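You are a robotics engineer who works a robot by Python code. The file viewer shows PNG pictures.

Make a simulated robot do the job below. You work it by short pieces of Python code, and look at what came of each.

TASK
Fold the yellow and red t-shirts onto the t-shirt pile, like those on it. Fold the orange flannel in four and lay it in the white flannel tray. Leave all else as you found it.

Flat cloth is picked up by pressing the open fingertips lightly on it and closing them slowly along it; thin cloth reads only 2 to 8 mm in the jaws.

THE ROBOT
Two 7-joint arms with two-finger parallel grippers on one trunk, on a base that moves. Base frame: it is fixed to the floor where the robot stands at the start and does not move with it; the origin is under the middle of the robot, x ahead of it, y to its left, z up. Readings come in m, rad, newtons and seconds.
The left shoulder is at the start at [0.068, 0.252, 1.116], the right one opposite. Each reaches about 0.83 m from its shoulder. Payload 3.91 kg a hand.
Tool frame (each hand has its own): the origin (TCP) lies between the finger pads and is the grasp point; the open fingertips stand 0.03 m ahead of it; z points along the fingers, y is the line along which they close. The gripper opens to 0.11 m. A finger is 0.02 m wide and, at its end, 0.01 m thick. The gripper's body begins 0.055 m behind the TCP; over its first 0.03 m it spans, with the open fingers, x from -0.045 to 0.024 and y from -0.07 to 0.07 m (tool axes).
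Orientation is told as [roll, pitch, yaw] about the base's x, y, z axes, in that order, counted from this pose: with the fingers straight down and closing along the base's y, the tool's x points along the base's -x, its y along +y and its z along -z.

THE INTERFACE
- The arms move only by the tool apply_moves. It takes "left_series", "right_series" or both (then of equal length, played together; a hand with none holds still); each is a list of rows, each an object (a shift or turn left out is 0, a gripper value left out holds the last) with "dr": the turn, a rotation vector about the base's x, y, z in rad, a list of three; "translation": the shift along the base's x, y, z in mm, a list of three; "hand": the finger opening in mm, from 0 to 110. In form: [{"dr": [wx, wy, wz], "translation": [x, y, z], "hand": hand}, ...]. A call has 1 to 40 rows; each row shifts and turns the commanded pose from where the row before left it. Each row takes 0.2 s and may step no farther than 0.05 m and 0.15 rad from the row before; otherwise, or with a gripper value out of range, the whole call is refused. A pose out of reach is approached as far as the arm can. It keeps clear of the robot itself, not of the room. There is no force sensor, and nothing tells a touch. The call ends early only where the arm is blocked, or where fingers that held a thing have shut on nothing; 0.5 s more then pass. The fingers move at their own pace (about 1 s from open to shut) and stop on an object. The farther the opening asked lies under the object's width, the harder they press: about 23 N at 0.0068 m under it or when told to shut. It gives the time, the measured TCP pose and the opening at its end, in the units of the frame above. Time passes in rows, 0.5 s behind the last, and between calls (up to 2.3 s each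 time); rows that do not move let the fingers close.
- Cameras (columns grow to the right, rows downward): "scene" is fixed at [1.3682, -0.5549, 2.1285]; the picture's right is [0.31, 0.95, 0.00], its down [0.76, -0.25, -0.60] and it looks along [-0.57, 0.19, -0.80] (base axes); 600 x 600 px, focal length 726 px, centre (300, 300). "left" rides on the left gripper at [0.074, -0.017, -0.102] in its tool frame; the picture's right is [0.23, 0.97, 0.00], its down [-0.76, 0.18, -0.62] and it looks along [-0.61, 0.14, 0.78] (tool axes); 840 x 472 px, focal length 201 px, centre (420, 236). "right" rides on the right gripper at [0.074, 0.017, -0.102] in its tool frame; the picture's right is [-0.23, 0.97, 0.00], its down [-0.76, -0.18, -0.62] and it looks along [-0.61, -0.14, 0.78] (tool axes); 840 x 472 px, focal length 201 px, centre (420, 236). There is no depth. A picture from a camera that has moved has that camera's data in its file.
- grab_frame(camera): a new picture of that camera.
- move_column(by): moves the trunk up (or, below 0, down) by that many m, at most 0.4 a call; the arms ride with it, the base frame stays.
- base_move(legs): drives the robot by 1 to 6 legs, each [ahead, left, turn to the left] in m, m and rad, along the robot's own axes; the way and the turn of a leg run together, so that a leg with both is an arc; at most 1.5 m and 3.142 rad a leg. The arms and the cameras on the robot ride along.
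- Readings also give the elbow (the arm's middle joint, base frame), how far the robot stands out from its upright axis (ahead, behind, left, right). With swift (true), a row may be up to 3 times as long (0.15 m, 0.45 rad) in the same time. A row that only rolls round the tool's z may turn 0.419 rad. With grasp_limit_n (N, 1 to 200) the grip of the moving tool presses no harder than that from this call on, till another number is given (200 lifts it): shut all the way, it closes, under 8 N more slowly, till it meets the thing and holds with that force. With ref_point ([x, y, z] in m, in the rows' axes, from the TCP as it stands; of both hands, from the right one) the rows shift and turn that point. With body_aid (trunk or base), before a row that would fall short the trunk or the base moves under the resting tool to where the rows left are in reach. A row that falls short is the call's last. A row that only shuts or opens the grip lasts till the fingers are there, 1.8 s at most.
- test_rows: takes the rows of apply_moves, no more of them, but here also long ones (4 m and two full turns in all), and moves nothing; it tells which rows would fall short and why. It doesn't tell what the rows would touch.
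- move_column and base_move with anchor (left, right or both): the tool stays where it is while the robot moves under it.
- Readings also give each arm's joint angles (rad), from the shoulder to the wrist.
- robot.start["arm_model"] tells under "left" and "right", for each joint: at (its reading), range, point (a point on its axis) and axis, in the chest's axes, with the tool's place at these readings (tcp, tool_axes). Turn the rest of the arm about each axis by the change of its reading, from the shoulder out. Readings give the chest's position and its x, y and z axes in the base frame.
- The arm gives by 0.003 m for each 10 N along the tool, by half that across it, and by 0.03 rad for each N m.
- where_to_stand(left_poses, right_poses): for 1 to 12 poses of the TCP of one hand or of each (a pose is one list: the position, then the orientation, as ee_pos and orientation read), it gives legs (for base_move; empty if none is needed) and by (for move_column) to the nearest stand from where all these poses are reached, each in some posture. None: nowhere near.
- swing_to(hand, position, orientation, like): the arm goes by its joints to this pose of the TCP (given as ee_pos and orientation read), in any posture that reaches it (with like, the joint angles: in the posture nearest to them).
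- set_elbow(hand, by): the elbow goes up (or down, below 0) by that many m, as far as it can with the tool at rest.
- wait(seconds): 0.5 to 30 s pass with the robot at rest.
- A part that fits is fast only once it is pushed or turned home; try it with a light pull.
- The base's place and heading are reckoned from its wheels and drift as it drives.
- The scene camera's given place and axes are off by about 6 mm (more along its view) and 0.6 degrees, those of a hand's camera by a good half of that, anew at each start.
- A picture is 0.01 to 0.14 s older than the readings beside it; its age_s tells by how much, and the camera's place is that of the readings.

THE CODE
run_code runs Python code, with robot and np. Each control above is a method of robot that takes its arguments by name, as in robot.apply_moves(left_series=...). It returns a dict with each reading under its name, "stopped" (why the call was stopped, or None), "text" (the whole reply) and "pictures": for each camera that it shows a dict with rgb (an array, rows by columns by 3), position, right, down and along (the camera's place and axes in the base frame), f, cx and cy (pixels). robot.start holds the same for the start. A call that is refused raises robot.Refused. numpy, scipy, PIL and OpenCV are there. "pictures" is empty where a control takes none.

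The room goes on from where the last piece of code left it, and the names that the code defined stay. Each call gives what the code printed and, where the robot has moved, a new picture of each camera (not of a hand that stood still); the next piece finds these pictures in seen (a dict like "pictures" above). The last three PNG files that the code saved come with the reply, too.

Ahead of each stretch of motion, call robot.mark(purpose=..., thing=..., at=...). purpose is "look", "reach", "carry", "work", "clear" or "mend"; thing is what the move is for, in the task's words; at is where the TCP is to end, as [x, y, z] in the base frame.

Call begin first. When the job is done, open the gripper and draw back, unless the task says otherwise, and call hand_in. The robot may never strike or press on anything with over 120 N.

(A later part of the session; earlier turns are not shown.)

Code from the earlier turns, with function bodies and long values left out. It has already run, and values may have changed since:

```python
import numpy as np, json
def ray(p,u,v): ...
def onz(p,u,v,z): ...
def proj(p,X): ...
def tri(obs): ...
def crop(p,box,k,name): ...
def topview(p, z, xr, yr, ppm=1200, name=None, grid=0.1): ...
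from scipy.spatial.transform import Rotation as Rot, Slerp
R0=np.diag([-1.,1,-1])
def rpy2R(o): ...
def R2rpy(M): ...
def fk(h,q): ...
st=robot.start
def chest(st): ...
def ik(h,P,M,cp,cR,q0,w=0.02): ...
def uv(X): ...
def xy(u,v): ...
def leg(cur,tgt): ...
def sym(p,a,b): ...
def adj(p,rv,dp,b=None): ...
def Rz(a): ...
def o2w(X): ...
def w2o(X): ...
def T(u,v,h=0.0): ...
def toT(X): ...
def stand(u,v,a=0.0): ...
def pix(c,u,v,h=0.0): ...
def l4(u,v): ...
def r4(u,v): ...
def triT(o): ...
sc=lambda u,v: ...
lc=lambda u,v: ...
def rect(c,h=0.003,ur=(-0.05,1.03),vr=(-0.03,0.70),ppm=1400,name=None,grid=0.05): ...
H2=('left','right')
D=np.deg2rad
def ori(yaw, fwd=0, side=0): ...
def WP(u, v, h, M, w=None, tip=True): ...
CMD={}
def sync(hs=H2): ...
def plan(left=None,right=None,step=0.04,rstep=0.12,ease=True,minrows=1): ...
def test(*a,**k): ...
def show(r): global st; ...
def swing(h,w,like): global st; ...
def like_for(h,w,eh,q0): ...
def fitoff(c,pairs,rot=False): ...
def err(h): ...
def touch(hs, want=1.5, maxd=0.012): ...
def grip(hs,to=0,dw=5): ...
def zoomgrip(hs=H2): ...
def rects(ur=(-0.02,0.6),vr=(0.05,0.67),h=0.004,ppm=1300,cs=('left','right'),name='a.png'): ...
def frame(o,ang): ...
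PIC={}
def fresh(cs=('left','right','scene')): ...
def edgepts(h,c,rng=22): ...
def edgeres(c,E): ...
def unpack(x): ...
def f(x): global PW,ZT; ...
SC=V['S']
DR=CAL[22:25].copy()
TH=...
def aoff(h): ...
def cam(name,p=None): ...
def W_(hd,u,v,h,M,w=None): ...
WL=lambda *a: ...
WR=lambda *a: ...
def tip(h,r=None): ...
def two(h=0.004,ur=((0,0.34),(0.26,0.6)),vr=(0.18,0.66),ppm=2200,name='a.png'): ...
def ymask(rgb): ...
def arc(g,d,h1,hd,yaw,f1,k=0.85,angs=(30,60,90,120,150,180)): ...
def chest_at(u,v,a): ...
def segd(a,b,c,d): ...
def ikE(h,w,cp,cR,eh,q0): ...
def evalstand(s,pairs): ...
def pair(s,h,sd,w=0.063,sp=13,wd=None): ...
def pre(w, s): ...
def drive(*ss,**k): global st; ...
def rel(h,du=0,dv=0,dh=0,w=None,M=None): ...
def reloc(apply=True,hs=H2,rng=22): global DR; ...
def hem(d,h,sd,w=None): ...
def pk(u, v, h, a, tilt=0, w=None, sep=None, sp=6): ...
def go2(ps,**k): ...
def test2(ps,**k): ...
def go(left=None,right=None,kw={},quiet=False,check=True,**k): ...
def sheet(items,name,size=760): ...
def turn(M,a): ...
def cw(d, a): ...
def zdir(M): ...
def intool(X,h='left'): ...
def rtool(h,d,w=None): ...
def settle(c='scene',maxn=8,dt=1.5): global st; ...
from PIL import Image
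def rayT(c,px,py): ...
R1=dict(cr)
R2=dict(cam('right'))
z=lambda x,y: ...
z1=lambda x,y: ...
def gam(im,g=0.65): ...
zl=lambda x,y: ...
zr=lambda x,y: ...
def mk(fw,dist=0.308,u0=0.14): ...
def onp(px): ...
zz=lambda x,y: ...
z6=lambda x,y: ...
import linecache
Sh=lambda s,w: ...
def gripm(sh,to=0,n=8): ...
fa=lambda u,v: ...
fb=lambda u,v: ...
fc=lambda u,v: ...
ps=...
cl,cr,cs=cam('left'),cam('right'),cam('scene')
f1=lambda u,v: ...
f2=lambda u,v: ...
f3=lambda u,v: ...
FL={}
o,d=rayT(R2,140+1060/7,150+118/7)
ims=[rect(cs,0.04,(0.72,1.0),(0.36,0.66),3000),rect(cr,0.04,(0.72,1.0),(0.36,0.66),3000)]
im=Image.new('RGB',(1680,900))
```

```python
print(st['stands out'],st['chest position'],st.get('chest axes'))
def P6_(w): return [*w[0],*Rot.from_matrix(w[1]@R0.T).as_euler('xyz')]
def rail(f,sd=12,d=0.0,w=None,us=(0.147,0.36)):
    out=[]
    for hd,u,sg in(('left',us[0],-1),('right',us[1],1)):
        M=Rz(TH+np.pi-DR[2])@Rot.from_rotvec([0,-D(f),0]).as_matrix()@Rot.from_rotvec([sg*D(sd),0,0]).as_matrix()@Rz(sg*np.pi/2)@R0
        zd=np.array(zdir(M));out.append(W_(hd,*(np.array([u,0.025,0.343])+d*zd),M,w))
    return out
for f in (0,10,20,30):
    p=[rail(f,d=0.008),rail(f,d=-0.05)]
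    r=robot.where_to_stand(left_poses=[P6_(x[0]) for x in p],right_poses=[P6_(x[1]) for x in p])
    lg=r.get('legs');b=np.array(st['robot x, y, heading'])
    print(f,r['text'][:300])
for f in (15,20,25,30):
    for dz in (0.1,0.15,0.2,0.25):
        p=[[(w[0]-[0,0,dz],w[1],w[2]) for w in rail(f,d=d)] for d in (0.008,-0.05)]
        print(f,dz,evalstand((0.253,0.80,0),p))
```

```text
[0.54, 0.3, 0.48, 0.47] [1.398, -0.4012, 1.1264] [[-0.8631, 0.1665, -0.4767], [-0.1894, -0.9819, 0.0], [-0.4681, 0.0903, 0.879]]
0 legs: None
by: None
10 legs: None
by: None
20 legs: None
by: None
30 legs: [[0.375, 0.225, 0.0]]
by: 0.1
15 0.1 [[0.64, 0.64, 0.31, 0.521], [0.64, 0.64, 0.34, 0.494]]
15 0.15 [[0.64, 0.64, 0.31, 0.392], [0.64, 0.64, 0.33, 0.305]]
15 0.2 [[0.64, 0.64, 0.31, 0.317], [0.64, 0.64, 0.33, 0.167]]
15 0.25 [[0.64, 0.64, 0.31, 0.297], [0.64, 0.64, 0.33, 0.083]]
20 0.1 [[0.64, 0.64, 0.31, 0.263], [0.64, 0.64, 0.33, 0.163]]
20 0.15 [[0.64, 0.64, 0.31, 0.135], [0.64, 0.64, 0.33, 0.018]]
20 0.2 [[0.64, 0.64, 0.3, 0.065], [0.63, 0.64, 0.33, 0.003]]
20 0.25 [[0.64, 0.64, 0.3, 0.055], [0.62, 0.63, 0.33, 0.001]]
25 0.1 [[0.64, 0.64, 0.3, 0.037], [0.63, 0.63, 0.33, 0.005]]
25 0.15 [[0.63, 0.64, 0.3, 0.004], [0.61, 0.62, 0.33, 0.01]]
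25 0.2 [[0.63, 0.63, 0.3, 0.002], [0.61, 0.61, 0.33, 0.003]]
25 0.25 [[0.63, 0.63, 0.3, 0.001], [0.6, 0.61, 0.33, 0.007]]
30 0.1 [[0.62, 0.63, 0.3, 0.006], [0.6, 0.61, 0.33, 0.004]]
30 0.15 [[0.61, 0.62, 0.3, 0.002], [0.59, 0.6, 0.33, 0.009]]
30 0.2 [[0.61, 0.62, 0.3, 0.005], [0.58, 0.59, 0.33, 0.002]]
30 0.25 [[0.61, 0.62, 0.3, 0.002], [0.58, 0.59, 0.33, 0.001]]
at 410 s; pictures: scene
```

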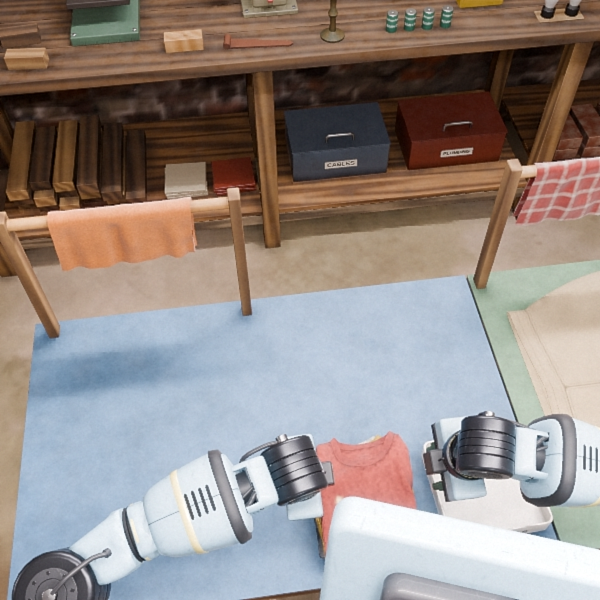

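```python
def longtest(pairs,s=None):
    out={}
    for i,h in enumerate(H2):
        p0,M0,_=CMD[h];rows=[]
        for pr in pairs:
            w=pre(pr[i],s) if s else pr[i]
            rows.append({'translation':((w[0]-p0)*1000).tolist(),'dr':Rot.from_matrix(w[1]@M0.T).as_rotvec().tolist()});p0,M0=w[0],w[1]
        out[h+'_series']=rows
    return robot.test_rows(**out)['text']
for vb in (0.80,0.815):
  for f in (25,30,35,40):
    print(vb,f,longtest([rail(f,18,d=-0.08),rail(f,18,d=0.022)],(0.253,vb,0))[:330])
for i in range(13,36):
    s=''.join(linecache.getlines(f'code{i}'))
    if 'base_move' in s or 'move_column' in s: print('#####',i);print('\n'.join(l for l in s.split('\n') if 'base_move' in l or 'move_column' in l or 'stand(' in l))
```

```text
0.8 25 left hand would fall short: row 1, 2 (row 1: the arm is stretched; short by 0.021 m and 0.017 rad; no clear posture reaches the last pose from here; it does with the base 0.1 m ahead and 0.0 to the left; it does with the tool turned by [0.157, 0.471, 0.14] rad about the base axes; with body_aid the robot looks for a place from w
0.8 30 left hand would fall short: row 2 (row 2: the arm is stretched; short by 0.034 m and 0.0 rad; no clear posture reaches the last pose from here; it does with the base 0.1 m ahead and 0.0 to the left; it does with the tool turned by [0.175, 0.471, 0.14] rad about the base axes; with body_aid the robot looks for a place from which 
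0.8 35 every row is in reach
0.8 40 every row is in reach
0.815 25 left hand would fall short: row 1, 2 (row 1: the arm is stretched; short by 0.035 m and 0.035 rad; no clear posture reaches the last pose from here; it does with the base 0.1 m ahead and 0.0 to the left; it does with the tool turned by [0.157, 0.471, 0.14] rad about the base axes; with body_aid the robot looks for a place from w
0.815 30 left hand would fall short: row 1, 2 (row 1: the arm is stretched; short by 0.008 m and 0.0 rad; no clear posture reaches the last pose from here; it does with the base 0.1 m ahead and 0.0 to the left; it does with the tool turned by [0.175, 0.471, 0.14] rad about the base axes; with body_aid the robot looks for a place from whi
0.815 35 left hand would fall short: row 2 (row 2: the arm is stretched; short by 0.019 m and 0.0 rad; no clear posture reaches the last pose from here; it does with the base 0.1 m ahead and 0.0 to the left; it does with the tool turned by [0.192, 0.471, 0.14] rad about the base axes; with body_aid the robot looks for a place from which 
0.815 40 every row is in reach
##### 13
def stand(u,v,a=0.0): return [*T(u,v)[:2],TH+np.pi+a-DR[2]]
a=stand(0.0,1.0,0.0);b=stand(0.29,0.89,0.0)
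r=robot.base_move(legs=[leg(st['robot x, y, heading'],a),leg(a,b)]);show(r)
at 410 s; pictures: scene
```

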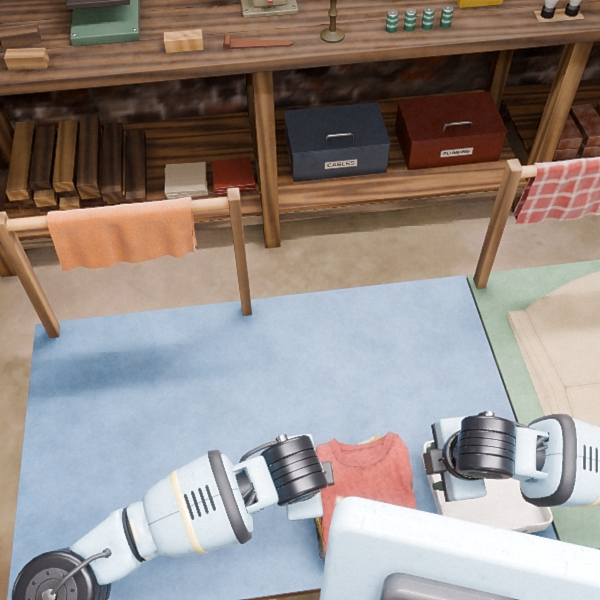

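```python
robot.mark(purpose='reach',thing='orange flannel',at=rail(42,10,0.0)[0][0].tolist())
drive((0.253,0.812,0))
ps=[[WL(0.15,0.2,0.36,ori(-90,33,-9),50),WR(0.36,0.2,0.36,ori(90,33,9),50)],rail(42,10,-0.06,52)]
test2(ps+[rail(42,10,0.022,52)])
go2(ps);fresh();reloc(False)
crop(PIC['left'],(280,20,560,270),5,'a.png');crop(PIC['right'],(280,20,560,270),5,'b.png')
```

```text
t 413.5 stopped None
left tip [0.1628 0.3124 0.2402] err mm [0. 0. 0.] w 0.0432 q [2.44, 0.6, -1.55, 1.92, 1.66, -1.5, -0.25] elb [-0.15  0.48  0.4 ]
right tip [0.3633 0.3126 0.2399] err mm [0. 0. 0.] w 0.0432 q [2.23, 0.56, -1.31, 1.88, 1.53, -1.68, -0.28] elb [0.67 0.47 0.35]
base [0.2597 0.8209] -0.009 chest z 1.1264
rows 11
every row is in reach
t 416.0 stopped None
left tip [0.1375 0.0649 0.3872] err mm [0.5 0.9 0.3] w 0.0504 q [2.47, 0.3, -1.48, 0.92, 1.46, -1.27, -0.97] elb [-0.06  0.45  0.43]
right tip [0.3718 0.0648 0.3864] err mm [ 0.5  1.4 -0.4] w 0.0531 q [2.38, 0.19, -1.25, 0.79, 1.28, -1.34, -1.04] elb [0.55 0.44 0.41]
base [0.26  0.821] -0.009 chest z 1.1264
reloc [-0.0014 -0.0059 -0.0056] {'left': [18, 0, 0, 0], 'right': [18, 0, 0, 25]} med 0.14
at 416 s; pictures: scene, right, left, a.png, b.png
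```

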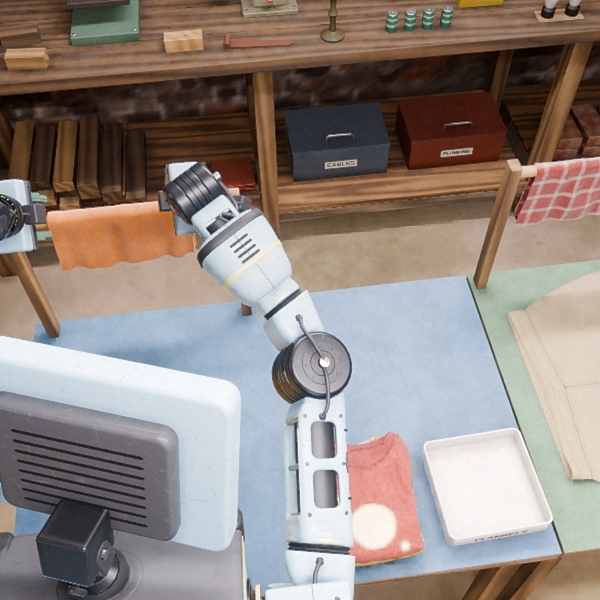

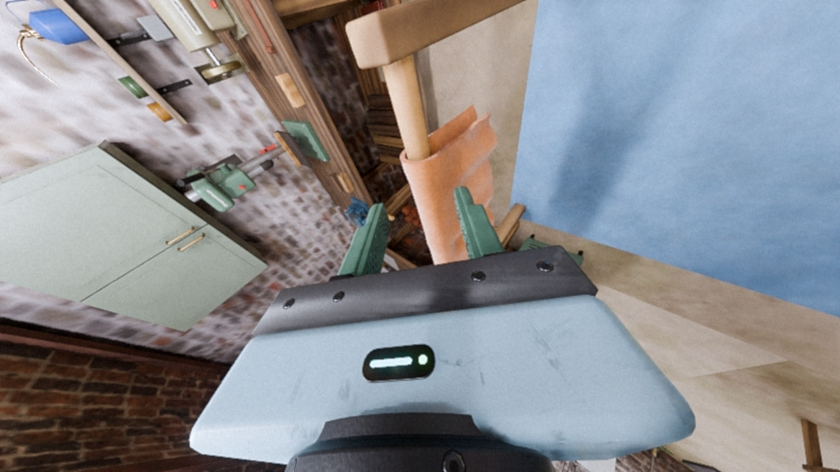

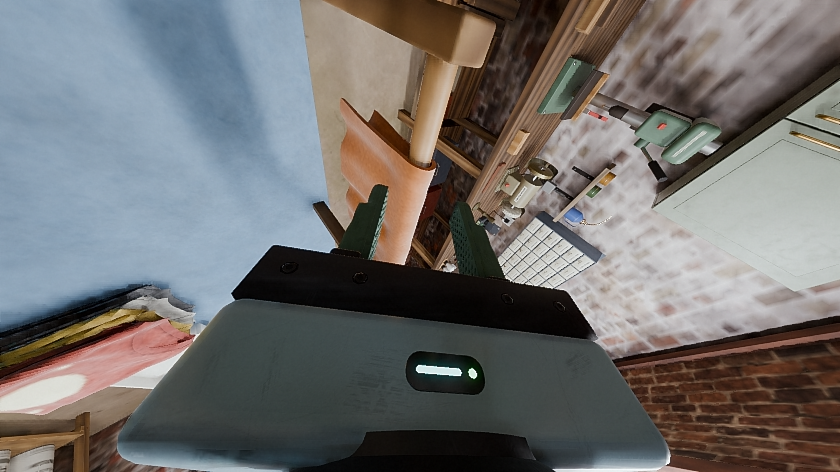

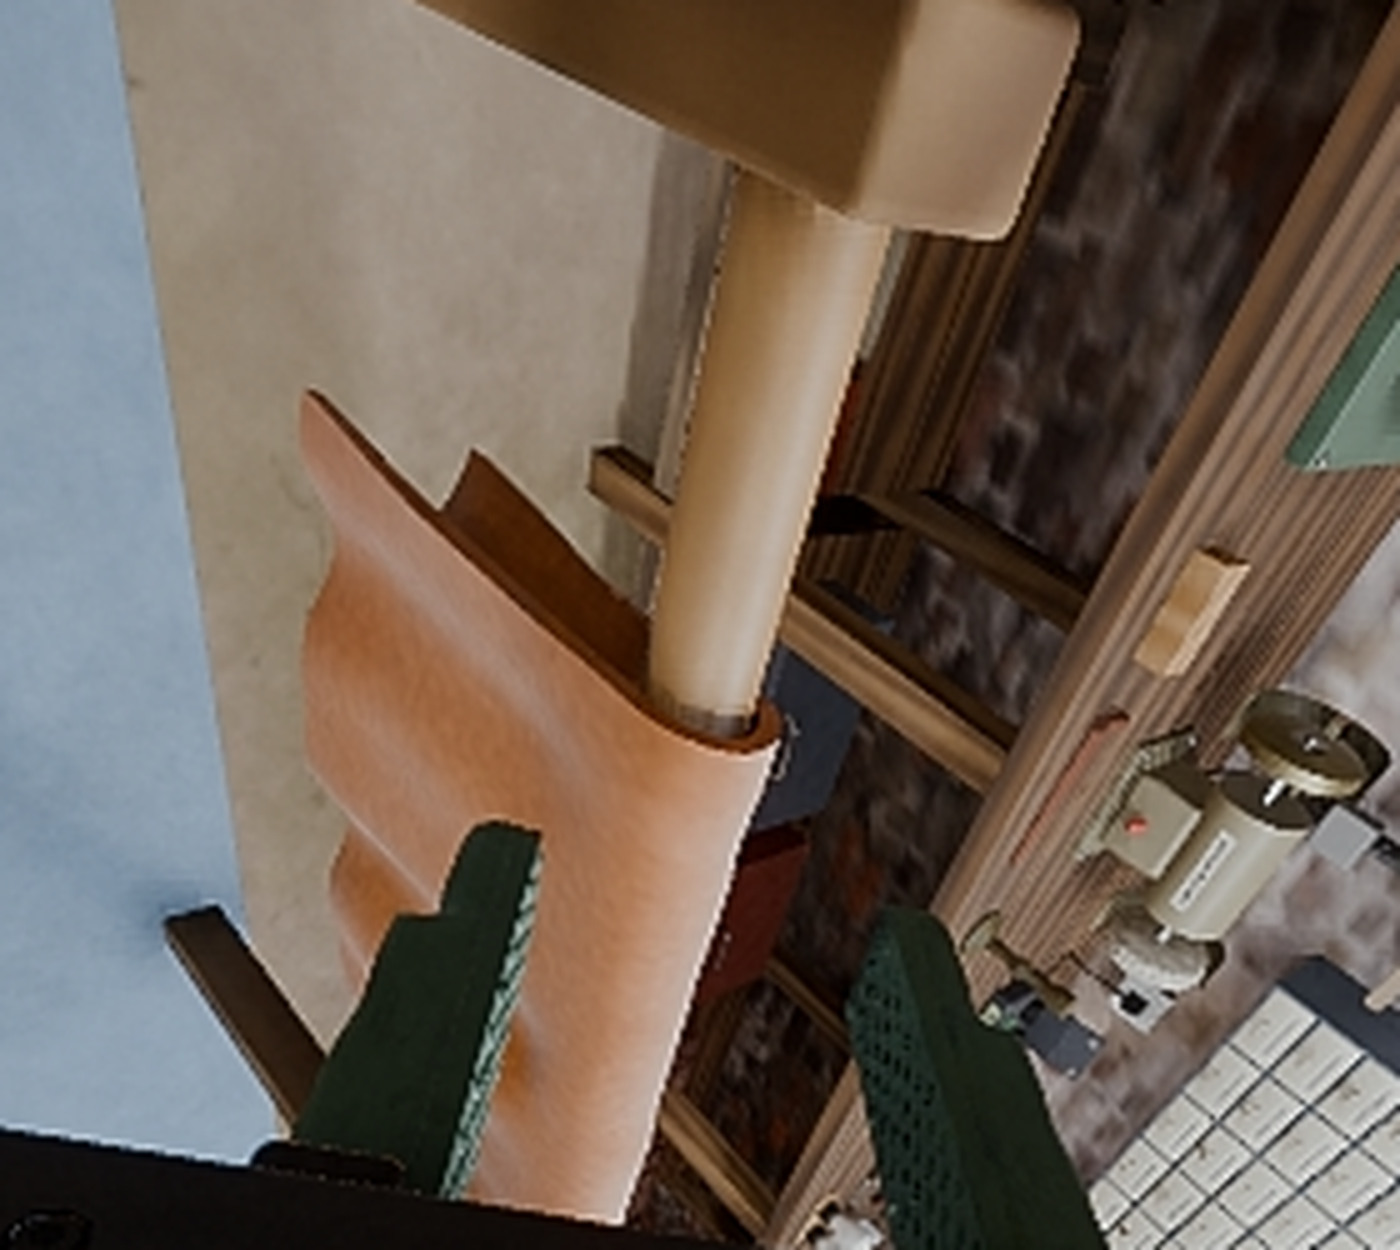

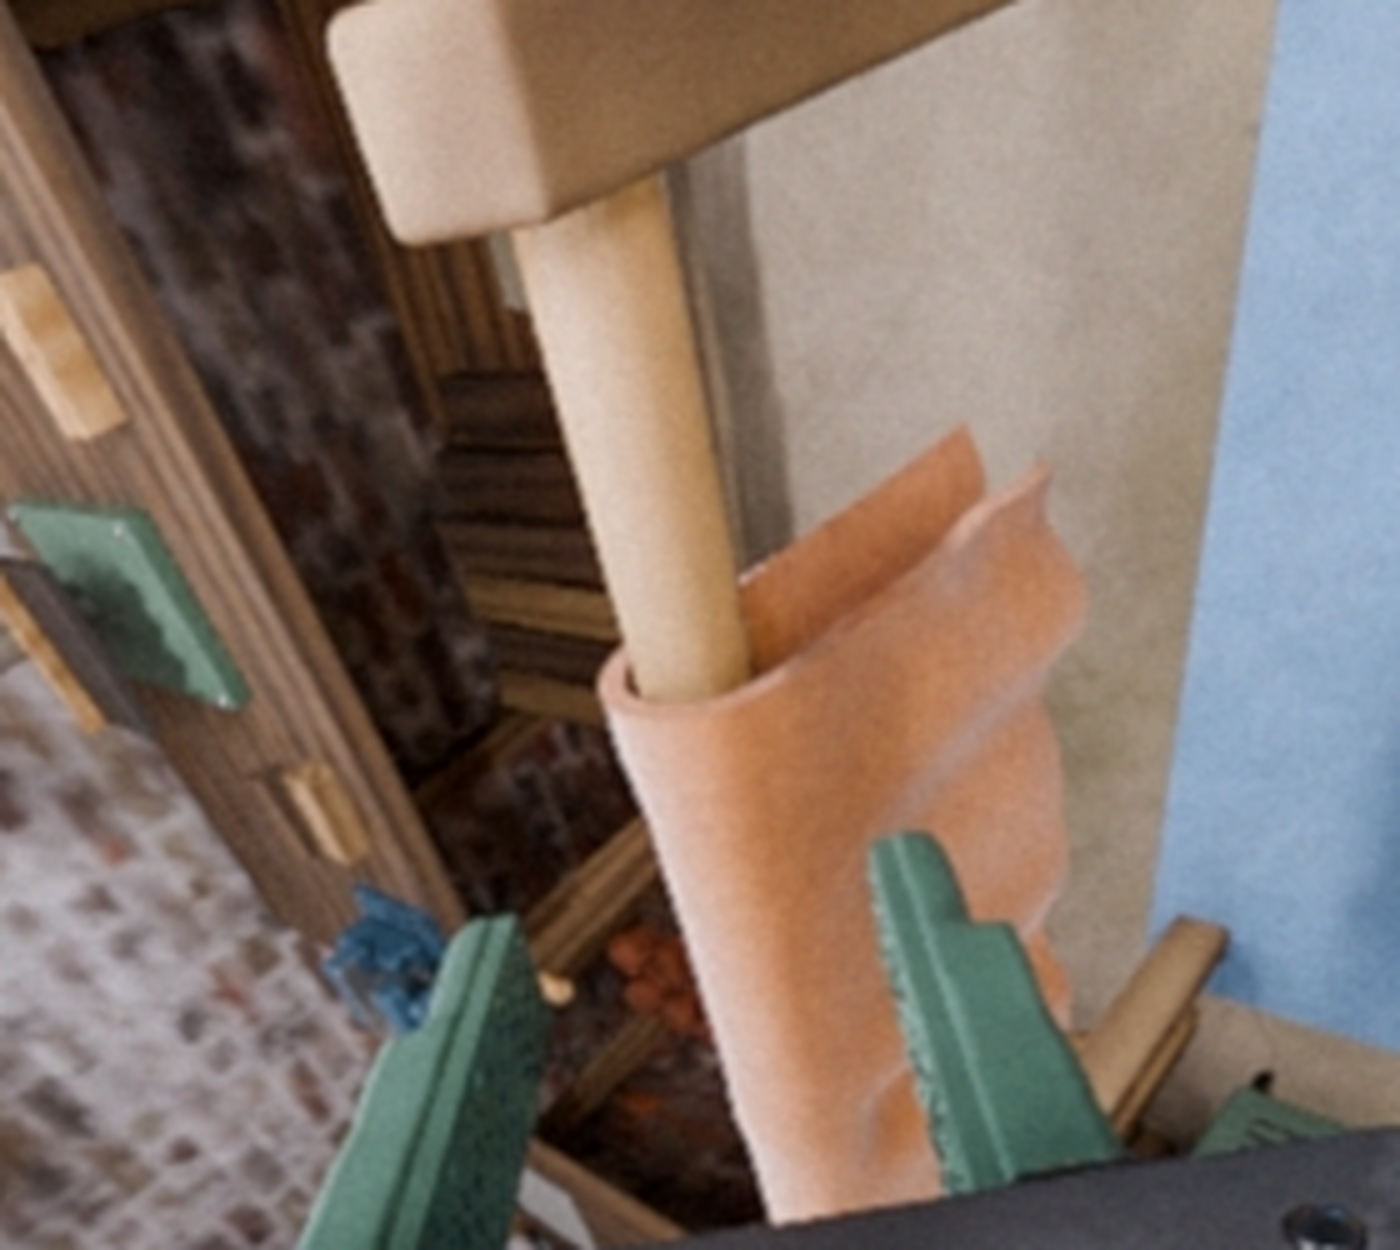

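```python
cl,cr,cs=cam('left'),cam('right'),cam('scene')
FLl,FLr=dict(cl),dict(cr)
zq=lambda x,y:(280+x/5,20+y/5)
def railfit(c,e1,e2):
    ns=[]
    for e in(e1,e2):
        o,d1=rayT(c,*e[0]);_,d2=rayT(c,*e[1]);nv=np.cross(d1,d2);ns.append((nv/np.linalg.norm(nv),(d1+d2)))
    axd=np.cross(ns[0][0],ns[1][0]);axd/=np.linalg.norm(axd)
    ang=[]
    for e in (e1,e2):
        aa=[np.arctan2(-rayT(c,*p)[1][1],-rayT(c,*p)[1][2]) for p in e];ang.append(np.mean(aa));print('   angles',np.degrees(aa).round(2))
    return o,axd,np.mean(ang),abs(ang[0]-ang[1])/2
RF={}
for h,c,e1,e2 in[('left',cl,[zq(735,180),zq(650,680)],[zq(890,240),zq(755,700)]),('right',cr,[zq(515,235),zq(635,690)],[zq(665,180),zq(750,670)])]:
    o,axd,am,ah=railfit(c,e1,e2);RF[h]=(o,am,ah);print(h,o,axd.round(3),np.degrees([am,ah]))
    for rr_ in (0.009,0.010,0.011,0.012):
        dist=rr_/np.sin(ah);print('   r',rr_,'v,h',(o[1:]-dist*np.array([np.sin(am),np.cos(am)])).round(4))
for px in [(30,(175+255/6)),(30,175+330/6),(210,175+138/6),(210,175+212/6)]:
    o,d=rayT(cs,*px);print('scene',[(o+d*(v-o[1])/d[1]).round(4) for v in (0.025,)])
f3=lambda u,v:(cs,u/6,175+v/6)
print('frontL',triT([(cl,*zq(308,392)),f3(378,574)]),triT([(cl,*zq(308,392)),f2(1198,62)]))
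print('frontR',triT([(cr,*zq(1045,463)),f3(1168,460)]),triT([(cr,*zq(1045,463)),f2(375,642)]))
print('backR',triT([(cr,*zq(965,425)),f3(1182,420)]),triT([(cr,*zq(965,425)),f2(108,608)]))
o,d=rayT(cl,*zq(474,452));print('backL',[(o+d*(h-o[2])/d[2]).round(3) for h in (0.21,0.22,0.23)])
for h,c,p in[('left',cl,zq(745,752)),('right',cr,zq(650,715))]:
    o,d=rayT(c,*p);print(h,'top edge',[(o+d*(hh-o[2])/d[2]).round(4) for hh in (0.35,0.355,0.36)])
```

```text
angles [42.68 43.32]
   angles [49.77 49.66]
left [0.0519 0.1585 0.463 ] [-0.968  0.188  0.165] [46.3565  3.3587]
   r 0.009 v,h [0.0474 0.357 ]
   r 0.01 v,h [0.035  0.3452]
   r 0.011 v,h [0.0227 0.3334]
   r 0.012 v,h [0.0103 0.3217]
   angles [49.4  49.93]
   angles [42.59 43.14]
right [0.4793 0.1622 0.4649] [ 1.     0.014 -0.021] [46.265   3.4001]
   r 0.009 v,h [0.0525 0.36  ]
   r 0.01 v,h [0.0403 0.3484]
   r 0.011 v,h [0.0281 0.3367]
   r 0.012 v,h [0.016  0.3251]
scene [array([0.1063, 0.025 , 0.3489])]
scene [array([0.0968, 0.025 , 0.3173])]
scene [array([0.4295, 0.025 , 0.349 ])]
scene [array([0.426 , 0.025 , 0.3172])]
frontL (array([0.1228, 0.0502, 0.2267]), [0.0014, 0.0014]) (array([0.1255, 0.0465, 0.2186]), [0.0015, 0.0015])
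frontR (array([0.374 , 0.0356, 0.2219]), [0.0006, 0.0006]) (array([0.3757, 0.0393, 0.2273]), [0.001, 0.001])
backR (array([0.3781, 0.0086, 0.2107]), [0.0002, 0.0002]) (array([0.3781, 0.0114, 0.2139]), [0.0015, 0.0015])
backL [array([ 0.154, -0.002,  0.21 ]), array([0.15 , 0.004, 0.22 ]), array([0.146, 0.011, 0.23 ])]
left top edge [array([0.1511, 0.024 , 0.35  ]), array([0.1467, 0.03  , 0.355 ]), array([0.1423, 0.0359, 0.36  ])]
right top edge [array([0.3915, 0.0276, 0.35  ]), array([0.3954, 0.0335, 0.355 ]), array([0.3992, 0.0393, 0.36  ])]
at 416 s; pictures: none, as the robot has not moved
```

```python
RC={'left':np.array([0.168,0.033,0.3435]),'right':np.array([0.373,0.0365,0.345])}
FT=42
yv=np.array([0,np.cos(D(FT)),-np.sin(D(FT))]);zv=np.array([0,-np.sin(D(FT)),-np.cos(D(FT))])
MRL={h:w[1] for h,w in zip(H2,rail(FT,8))}
def rp(h,d,y,w=None): return W_(h,*(RC[h]+d*zv+y*yv),MRL[h],w)
def erry(h):
    e=toT(np.array(st[h+'_ee_pos']))-toT(CMD[h][0]);return round(1000*e@yv,2),round(1000*e@zv,2)
Lw=[rp('left',-0.03,-0.003,46),rp('left',0.003,-0.005,46)];Rw=[rp('right',-0.03,-0.003,46),rp('right',0.003,-0.005,46)]
test(Lw+[rp('left',0.02,-0.01)],Rw+[rp('right',0.02,-0.01)])
robot.mark(purpose='reach',thing='orange flannel',at=Lw[-1][0].tolist())
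go(Lw,Rw,step=0.018);print([erry(h) for h in H2]);fresh()
ims=[Image.fromarray(PIC[h]['rgb']).crop((320,70,520,270)).resize((900,900),Image.LANCZOS) for h in H2]
im=Image.new('RGB',(1800,900));im.paste(ims[0],(0,0));im.paste(ims[1],(900,0));im.save('a.png')
FS0=PIC['scene']['rgb'].copy();FL0={h:dict(cam(h)) for h in H2}
```

```text
rows 4
every row is in reach
t 417.6 stopped None
left tip [0.1688 0.0279 0.3444] err mm [ 0.8  0.6 -0.2] w 0.0474 q [2.39, 0.13, -1.49, 0.67, 1.41, -1.2, -1.03] elb [-0.    0.43  0.41]
right tip [0.3739 0.0312 0.3454] err mm [ 0.6  1.  -0.7] w 0.0462 q [2.33, 0.1, -1.27, 0.61, 1.24, -1.25, -1.12] elb [0.52 0.43 0.39]
base [0.26  0.821] -0.009 chest z 1.1264
[(np.float64(0.6), np.float64(-0.29)), (np.float64(0.81), np.float64(0.27))]
at 418 s; pictures: scene, right, left, a.png
```

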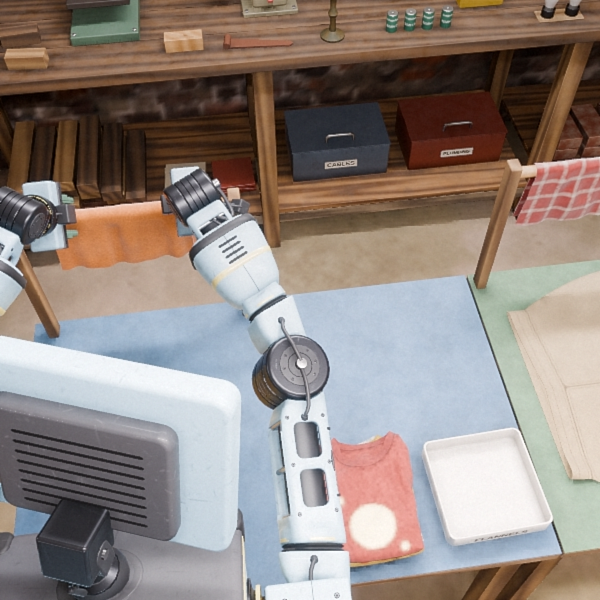

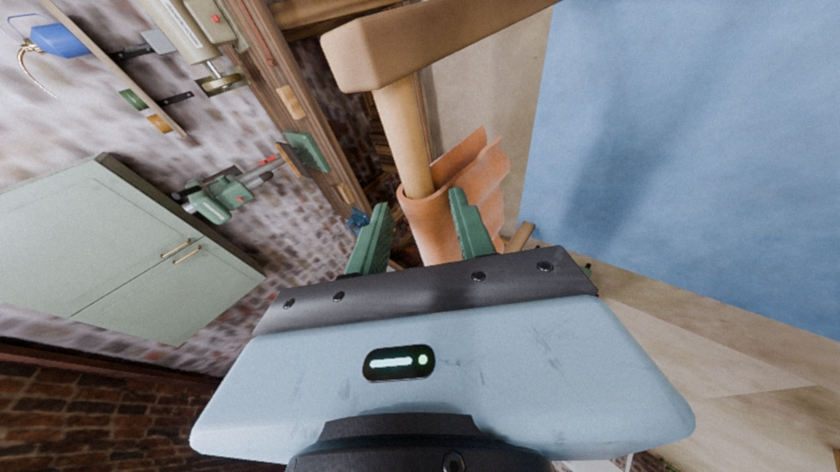

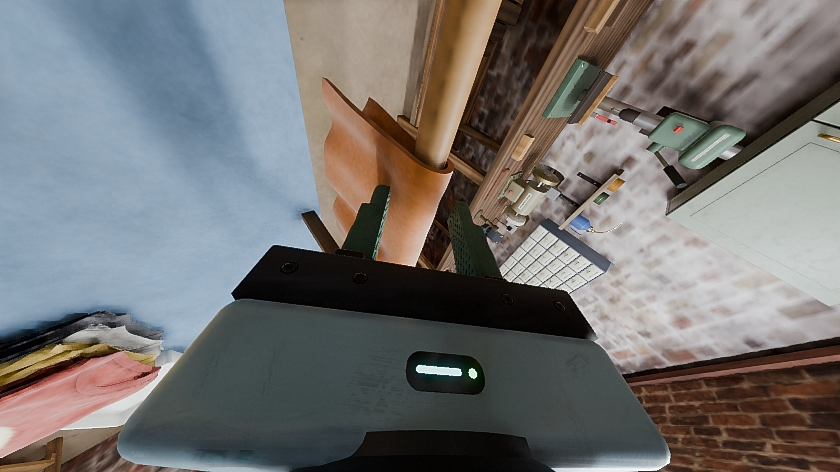

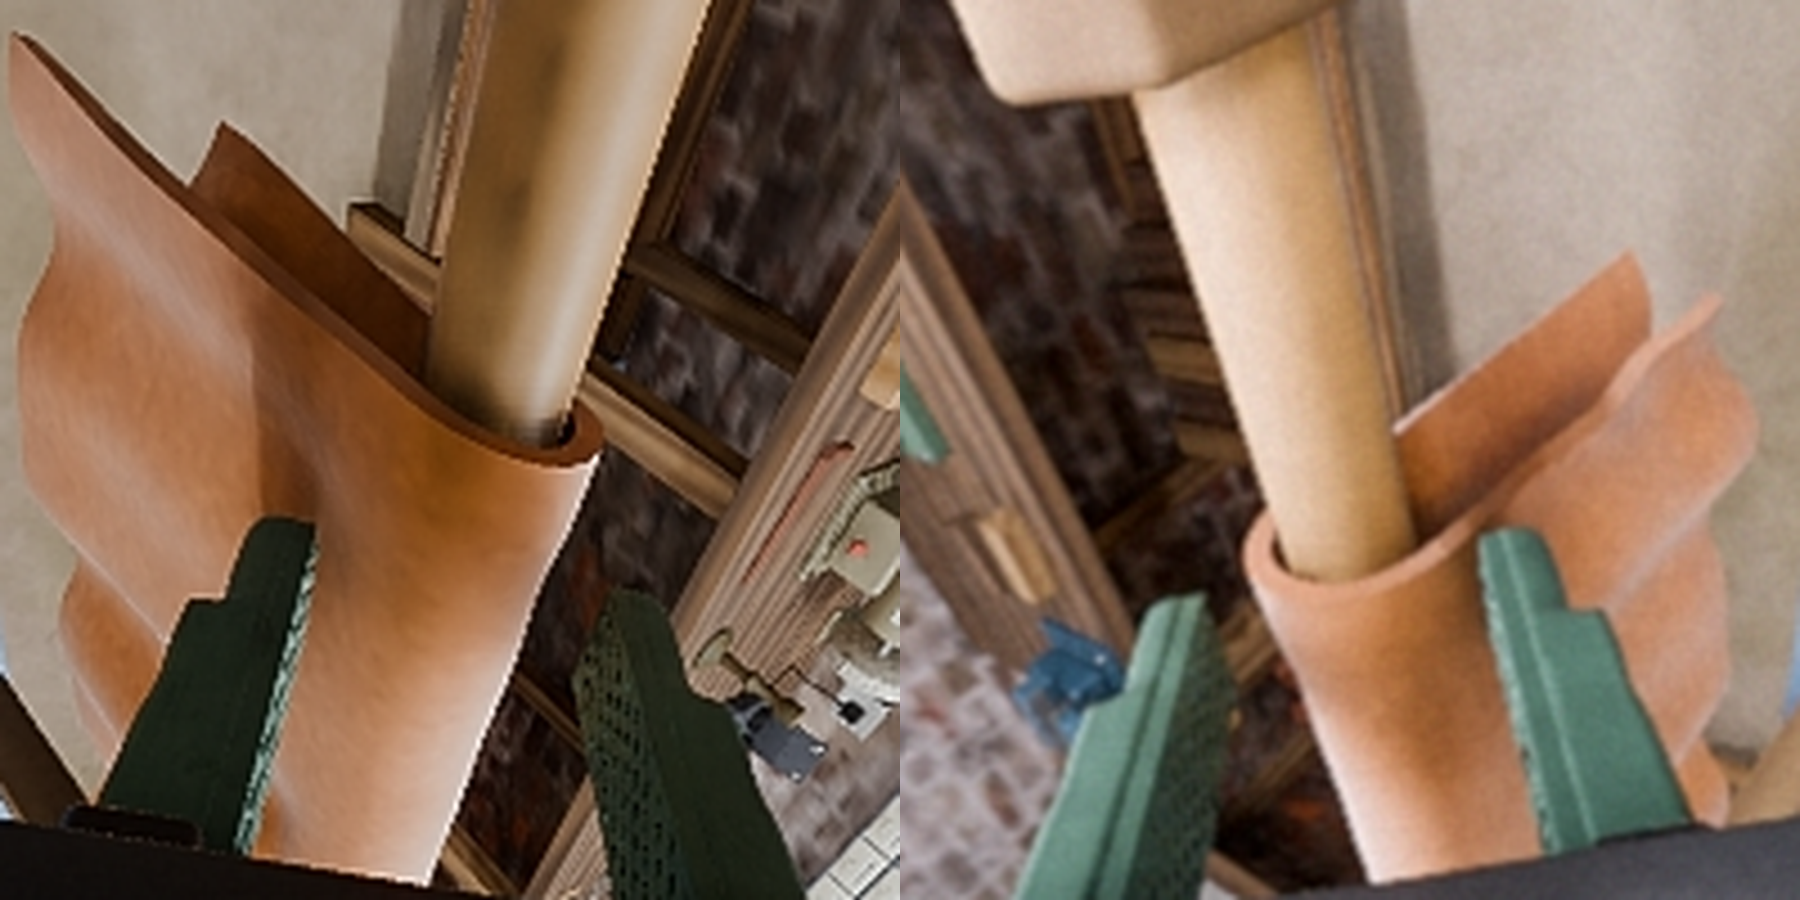

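```python
zl=lambda x,y:(320+x/4.5,70+y/4.5);zr=lambda x,y:(320+(x-900)/4.5,70+y/4.5)
for h,c,e1,e2 in[('left',FL0['left'],[zl(478,40),zl(424,370)],[zl(700,30),zl(572,400)]),('right',FL0['right'],[zr(1135,95),zr(1282,560)],[zr(1312,30),zr(1417,540)])]:
    o,axd,am,ah=railfit(c,e1,e2);o0,am0,ah0=RF[h];print(h,o,axd.round(3),np.degrees([am,ah]))
    # depth from the two apparent widths
    dd=(o0[1:]-o[1:])@np.array([np.sin(am),np.cos(am)]);rr_=dd/(1/np.sin(ah0)-1/np.sin(ah));print('r',rr_)
    for r0 in (0.010,rr_):
        c_=o[1:]-r0/np.sin(ah)*np.array([np.sin(am),np.cos(am)]);rel_=np.r_[0,c_-RC[h][1:]];print('   centre',c_.round(4),'y,z off',round(rel_@yv,4),round(rel_@zv,4))
print('edge L',triT([(FLl,*zq(780,730)),(FL0['left'],*zl(603,435))]),'edge R',triT([(FLr,*zq(598,690)),(FL0['right'],*zr(1243,555))]))
print('frontL',triT([(FLl,*zq(308,392)),(FL0['left'],*zl(15,33))]),'backL',triT([(FLl,*zq(474,452)),(FL0['left'],*zl(222,122))]))
print('frontR',triT([(FLr,*zq(1045,463)),(FL0['right'],*zr(1718,295))]),'backR',triT([(FLr,*zq(965,425)),(FL0['right'],*zr(1632,250))]))
```

```text
angles [43.49 44.3 ]
   angles [53.98 53.95]
left [0.0874 0.1241 0.4226] [-0.969  0.2    0.147] [48.9302  5.0369]
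r 0.00924609221369309
   centre [0.0382 0.3478] y,z off 0.001 -0.0067
   centre [0.0447 0.3534] y,z off 0.0021 -0.0152
   angles [53.48 54.06]
   angles [44.01 44.15]
right [0.4773 0.1312 0.4261] [ 0.995 -0.065 -0.074] [48.9239  4.8451]
r 0.00973316211902178
   centre [0.0419 0.3483] y,z off 0.0018 -0.0061
   centre [0.0443 0.3504] y,z off 0.0022 -0.0092
edge L (array([0.1314, 0.0228, 0.3565]), [0.0001, 0.0001]) edge R (array([0.3827, 0.0109, 0.3493]), [0.0002, 0.0002])
frontL (array([0.1275, 0.0424, 0.2146]), [0.0009, 0.0009]) backL (array([0.1372, 0.0039, 0.2232]), [0.0011, 0.0011])
frontR (array([0.3777, 0.0402, 0.2299]), [0.0002, 0.0002]) backR (array([0.3811, 0.0134, 0.218 ]), [0.0003, 0.0003])
at 418 s; pictures: none, as the robot has not moved
```

```python
RC['left']=np.array([0.157,0.0345,0.345]);RC['right']=np.array([0.371,0.038,0.346])
YY={'left':-0.005,'right':-0.005};DD={'left':0.003,'right':0.003}
def mv(hs=H2,**k):
    go([rp('left',DD['left'],YY['left'])] if 'left' in hs else None,[rp('right',DD['right'],YY['right'])] if 'right' in hs else None,quiet=True,**k)
    print({h:(round(YY[h],4),round(DD[h],4),tuple(map(float,erry(h)))) for h in H2})
YY={'left':-0.0095,'right':-0.0095};mv(minrows=3)
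base={h:0.7 for h in H2}
for i in range(4):
    hs=[h for h in H2 if erry(h)[0]-base[h]<0.55]
    if not hs: break
    for h in hs: YY[h]-=0.0012
    mv(hs)
fresh()
ims=[Image.fromarray(PIC[h]['rgb']).crop((320,70,520,270)).resize((900,900),Image.LANCZOS) for h in H2]
im=Image.new('RGB',(1800,900));im.paste(ims[0],(0,0));im.paste(ims[1],(900,0));im.save('a.png')
FL1={h:dict(cam(h)) for h in H2}
```

```text
{'left': (-0.0095, 0.003, (-0.55, -0.59)), 'right': (-0.0095, 0.003, (0.46, 0.19))}
{'left': (-0.0107, 0.003, (0.24, -0.09)), 'right': (-0.0107, 0.003, (0.34, 0.3))}
{'left': (-0.0119, 0.003, (0.24, -0.09)), 'right': (-0.0119, 0.003, (0.8, 0.43))}
{'left': (-0.0131, 0.003, (0.96, -0.06)), 'right': (-0.0131, 0.003, (0.65, -0.51))}
{'left': (-0.0143, 0.003, (1.63, -0.65)), 'right': (-0.0143, 0.003, (0.48, -0.49))}
at 423 s; pictures: scene, right, left, a.png
```

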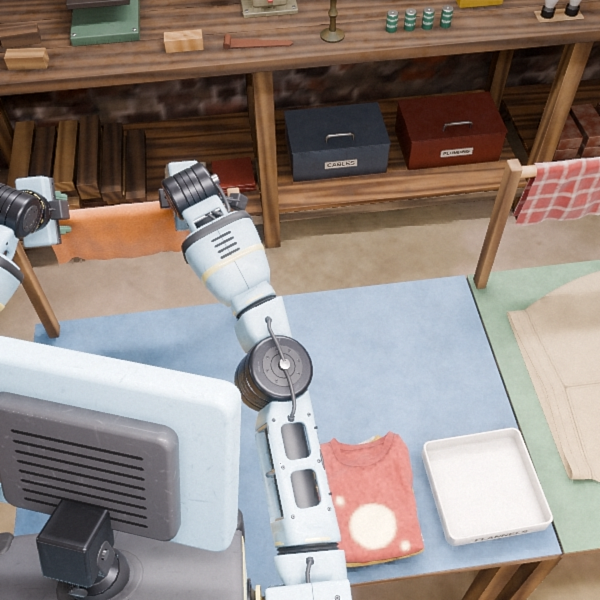

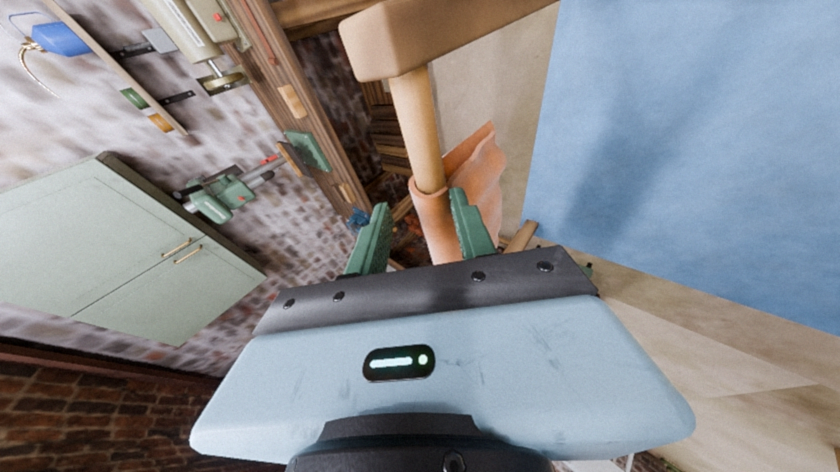

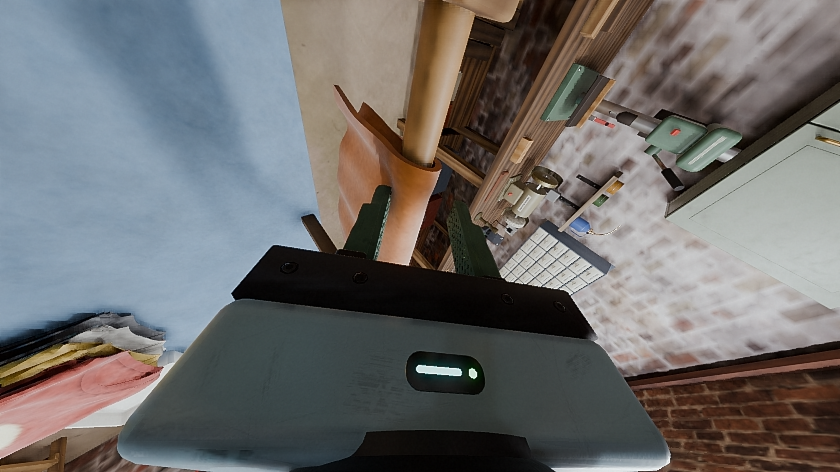

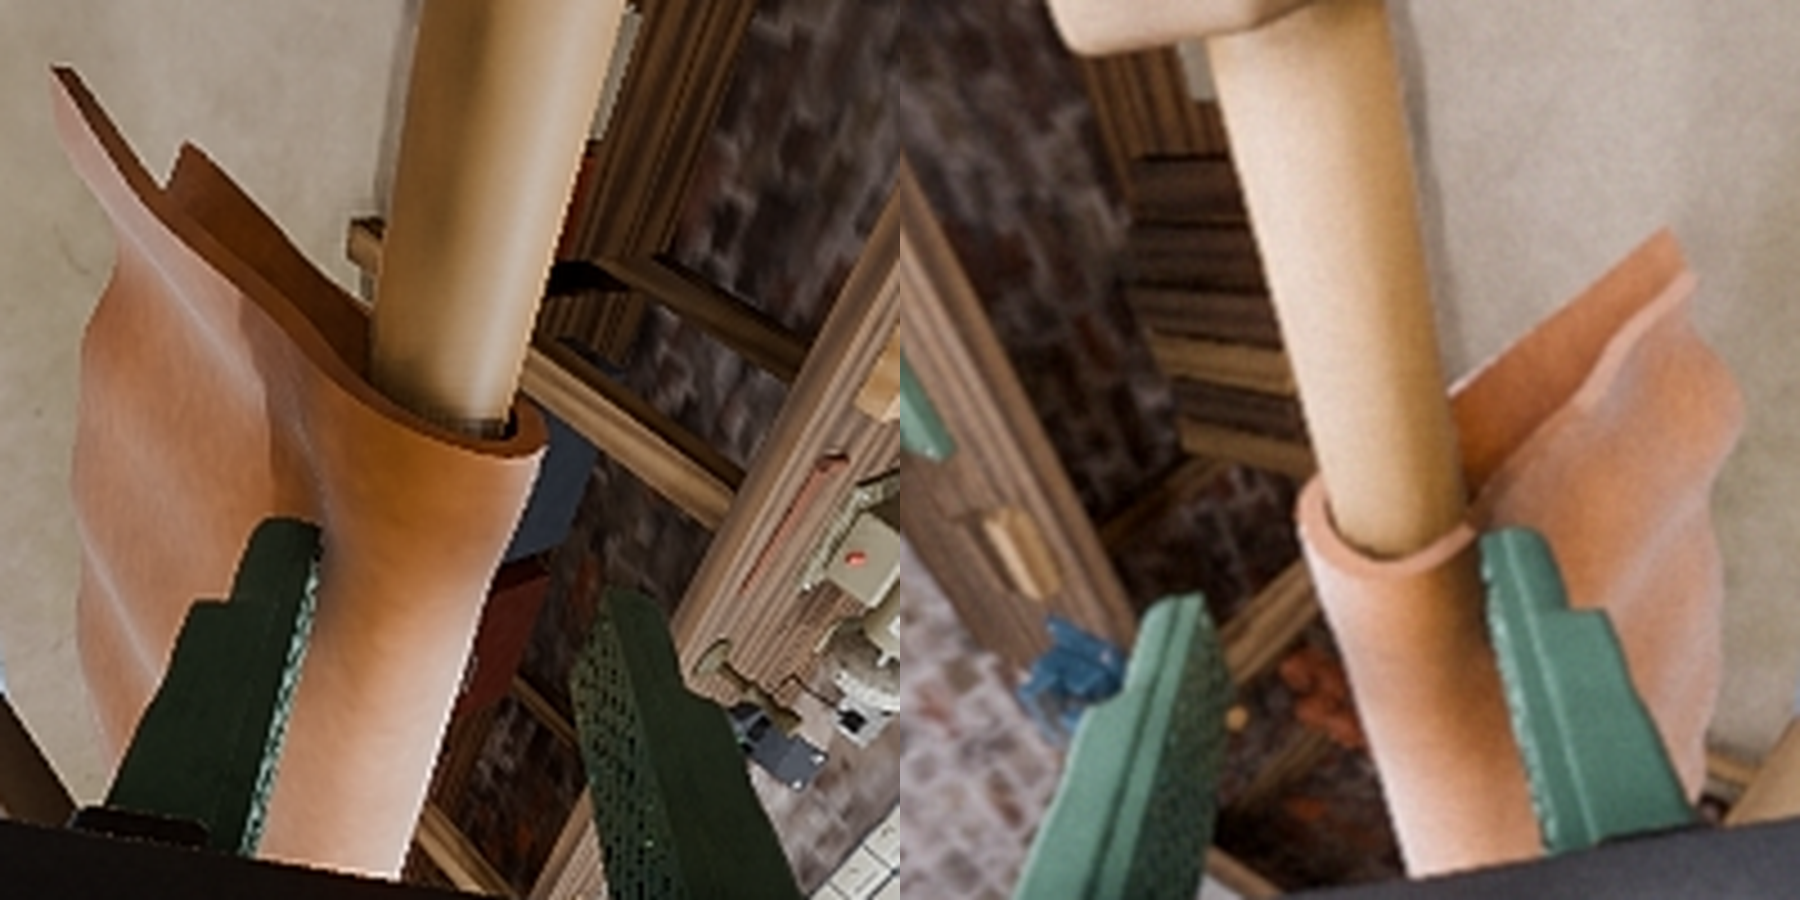

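```python
YY['right']-=0.0013;YY['left']+=0.0004
mv()
DD={'left':0.003+0.008,'right':0.003+0.0145};mv(minrows=4)
fresh()
ims=[Image.fromarray(PIC[h]['rgb']).crop((320,70,520,270)).resize((900,900),Image.LANCZOS) for h in H2]
im=Image.new('RGB',(1800,900));im.paste(ims[0],(0,0));im.paste(ims[1],(900,0));im.save('a.png')
FL2={h:dict(cam(h)) for h in H2}
def proj(c,P):
    X=T(*P)-c['position'];zz=X@c['along'];return np.array([c['cx']+c['f']*(X@c['right'])/zz,c['cy']+c['f']*(X@c['down'])/zz])
for h,c1,p,v0 in[('left',FL1['left'],zl(187,142),0.003),('right',FL1['right'],zr(1667,228),0.012)]:
    o,d=rayT(c1,*p);P=o+d*(v0-o[1])/d[1];print(h,P.round(4))
    for dh in (0,0.005,0.01,0.015):
        X=T(*(P+[0,0,dh]));c=FL2[h];Xw=o2w(X)-c['position'];zz=Xw@c['along'];q=np.array([c['cx']+c['f']*(Xw@c['right'])/zz,c['cy']+c['f']*(Xw@c['down'])/zz])
        print('  ',dh,((q-[320,70])*4.5+[900*(h=='right'),0]).round())
```

```text
{'left': (-0.0139, 0.003, (1.26, -0.82)), 'right': (-0.0156, 0.003, (0.96, -0.56))}
{'left': (-0.0139, 0.011, (2.12, -1.25)), 'right': (-0.0156, 0.0175, (3.9, -0.07))}
left [0.1444 0.003  0.2201]
   0 [180. 209.]
   0.005 [191. 218.]
   0.01 [202. 227.]
   0.015 [214. 237.]
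right [0.3889 0.012  0.208 ]
   0 [1686.  199.]
   0.005 [1676.  208.]
   0.01 [1665.  217.]
   0.015 [1654.  226.]
at 426 s; pictures: scene, right, left, a.png
```

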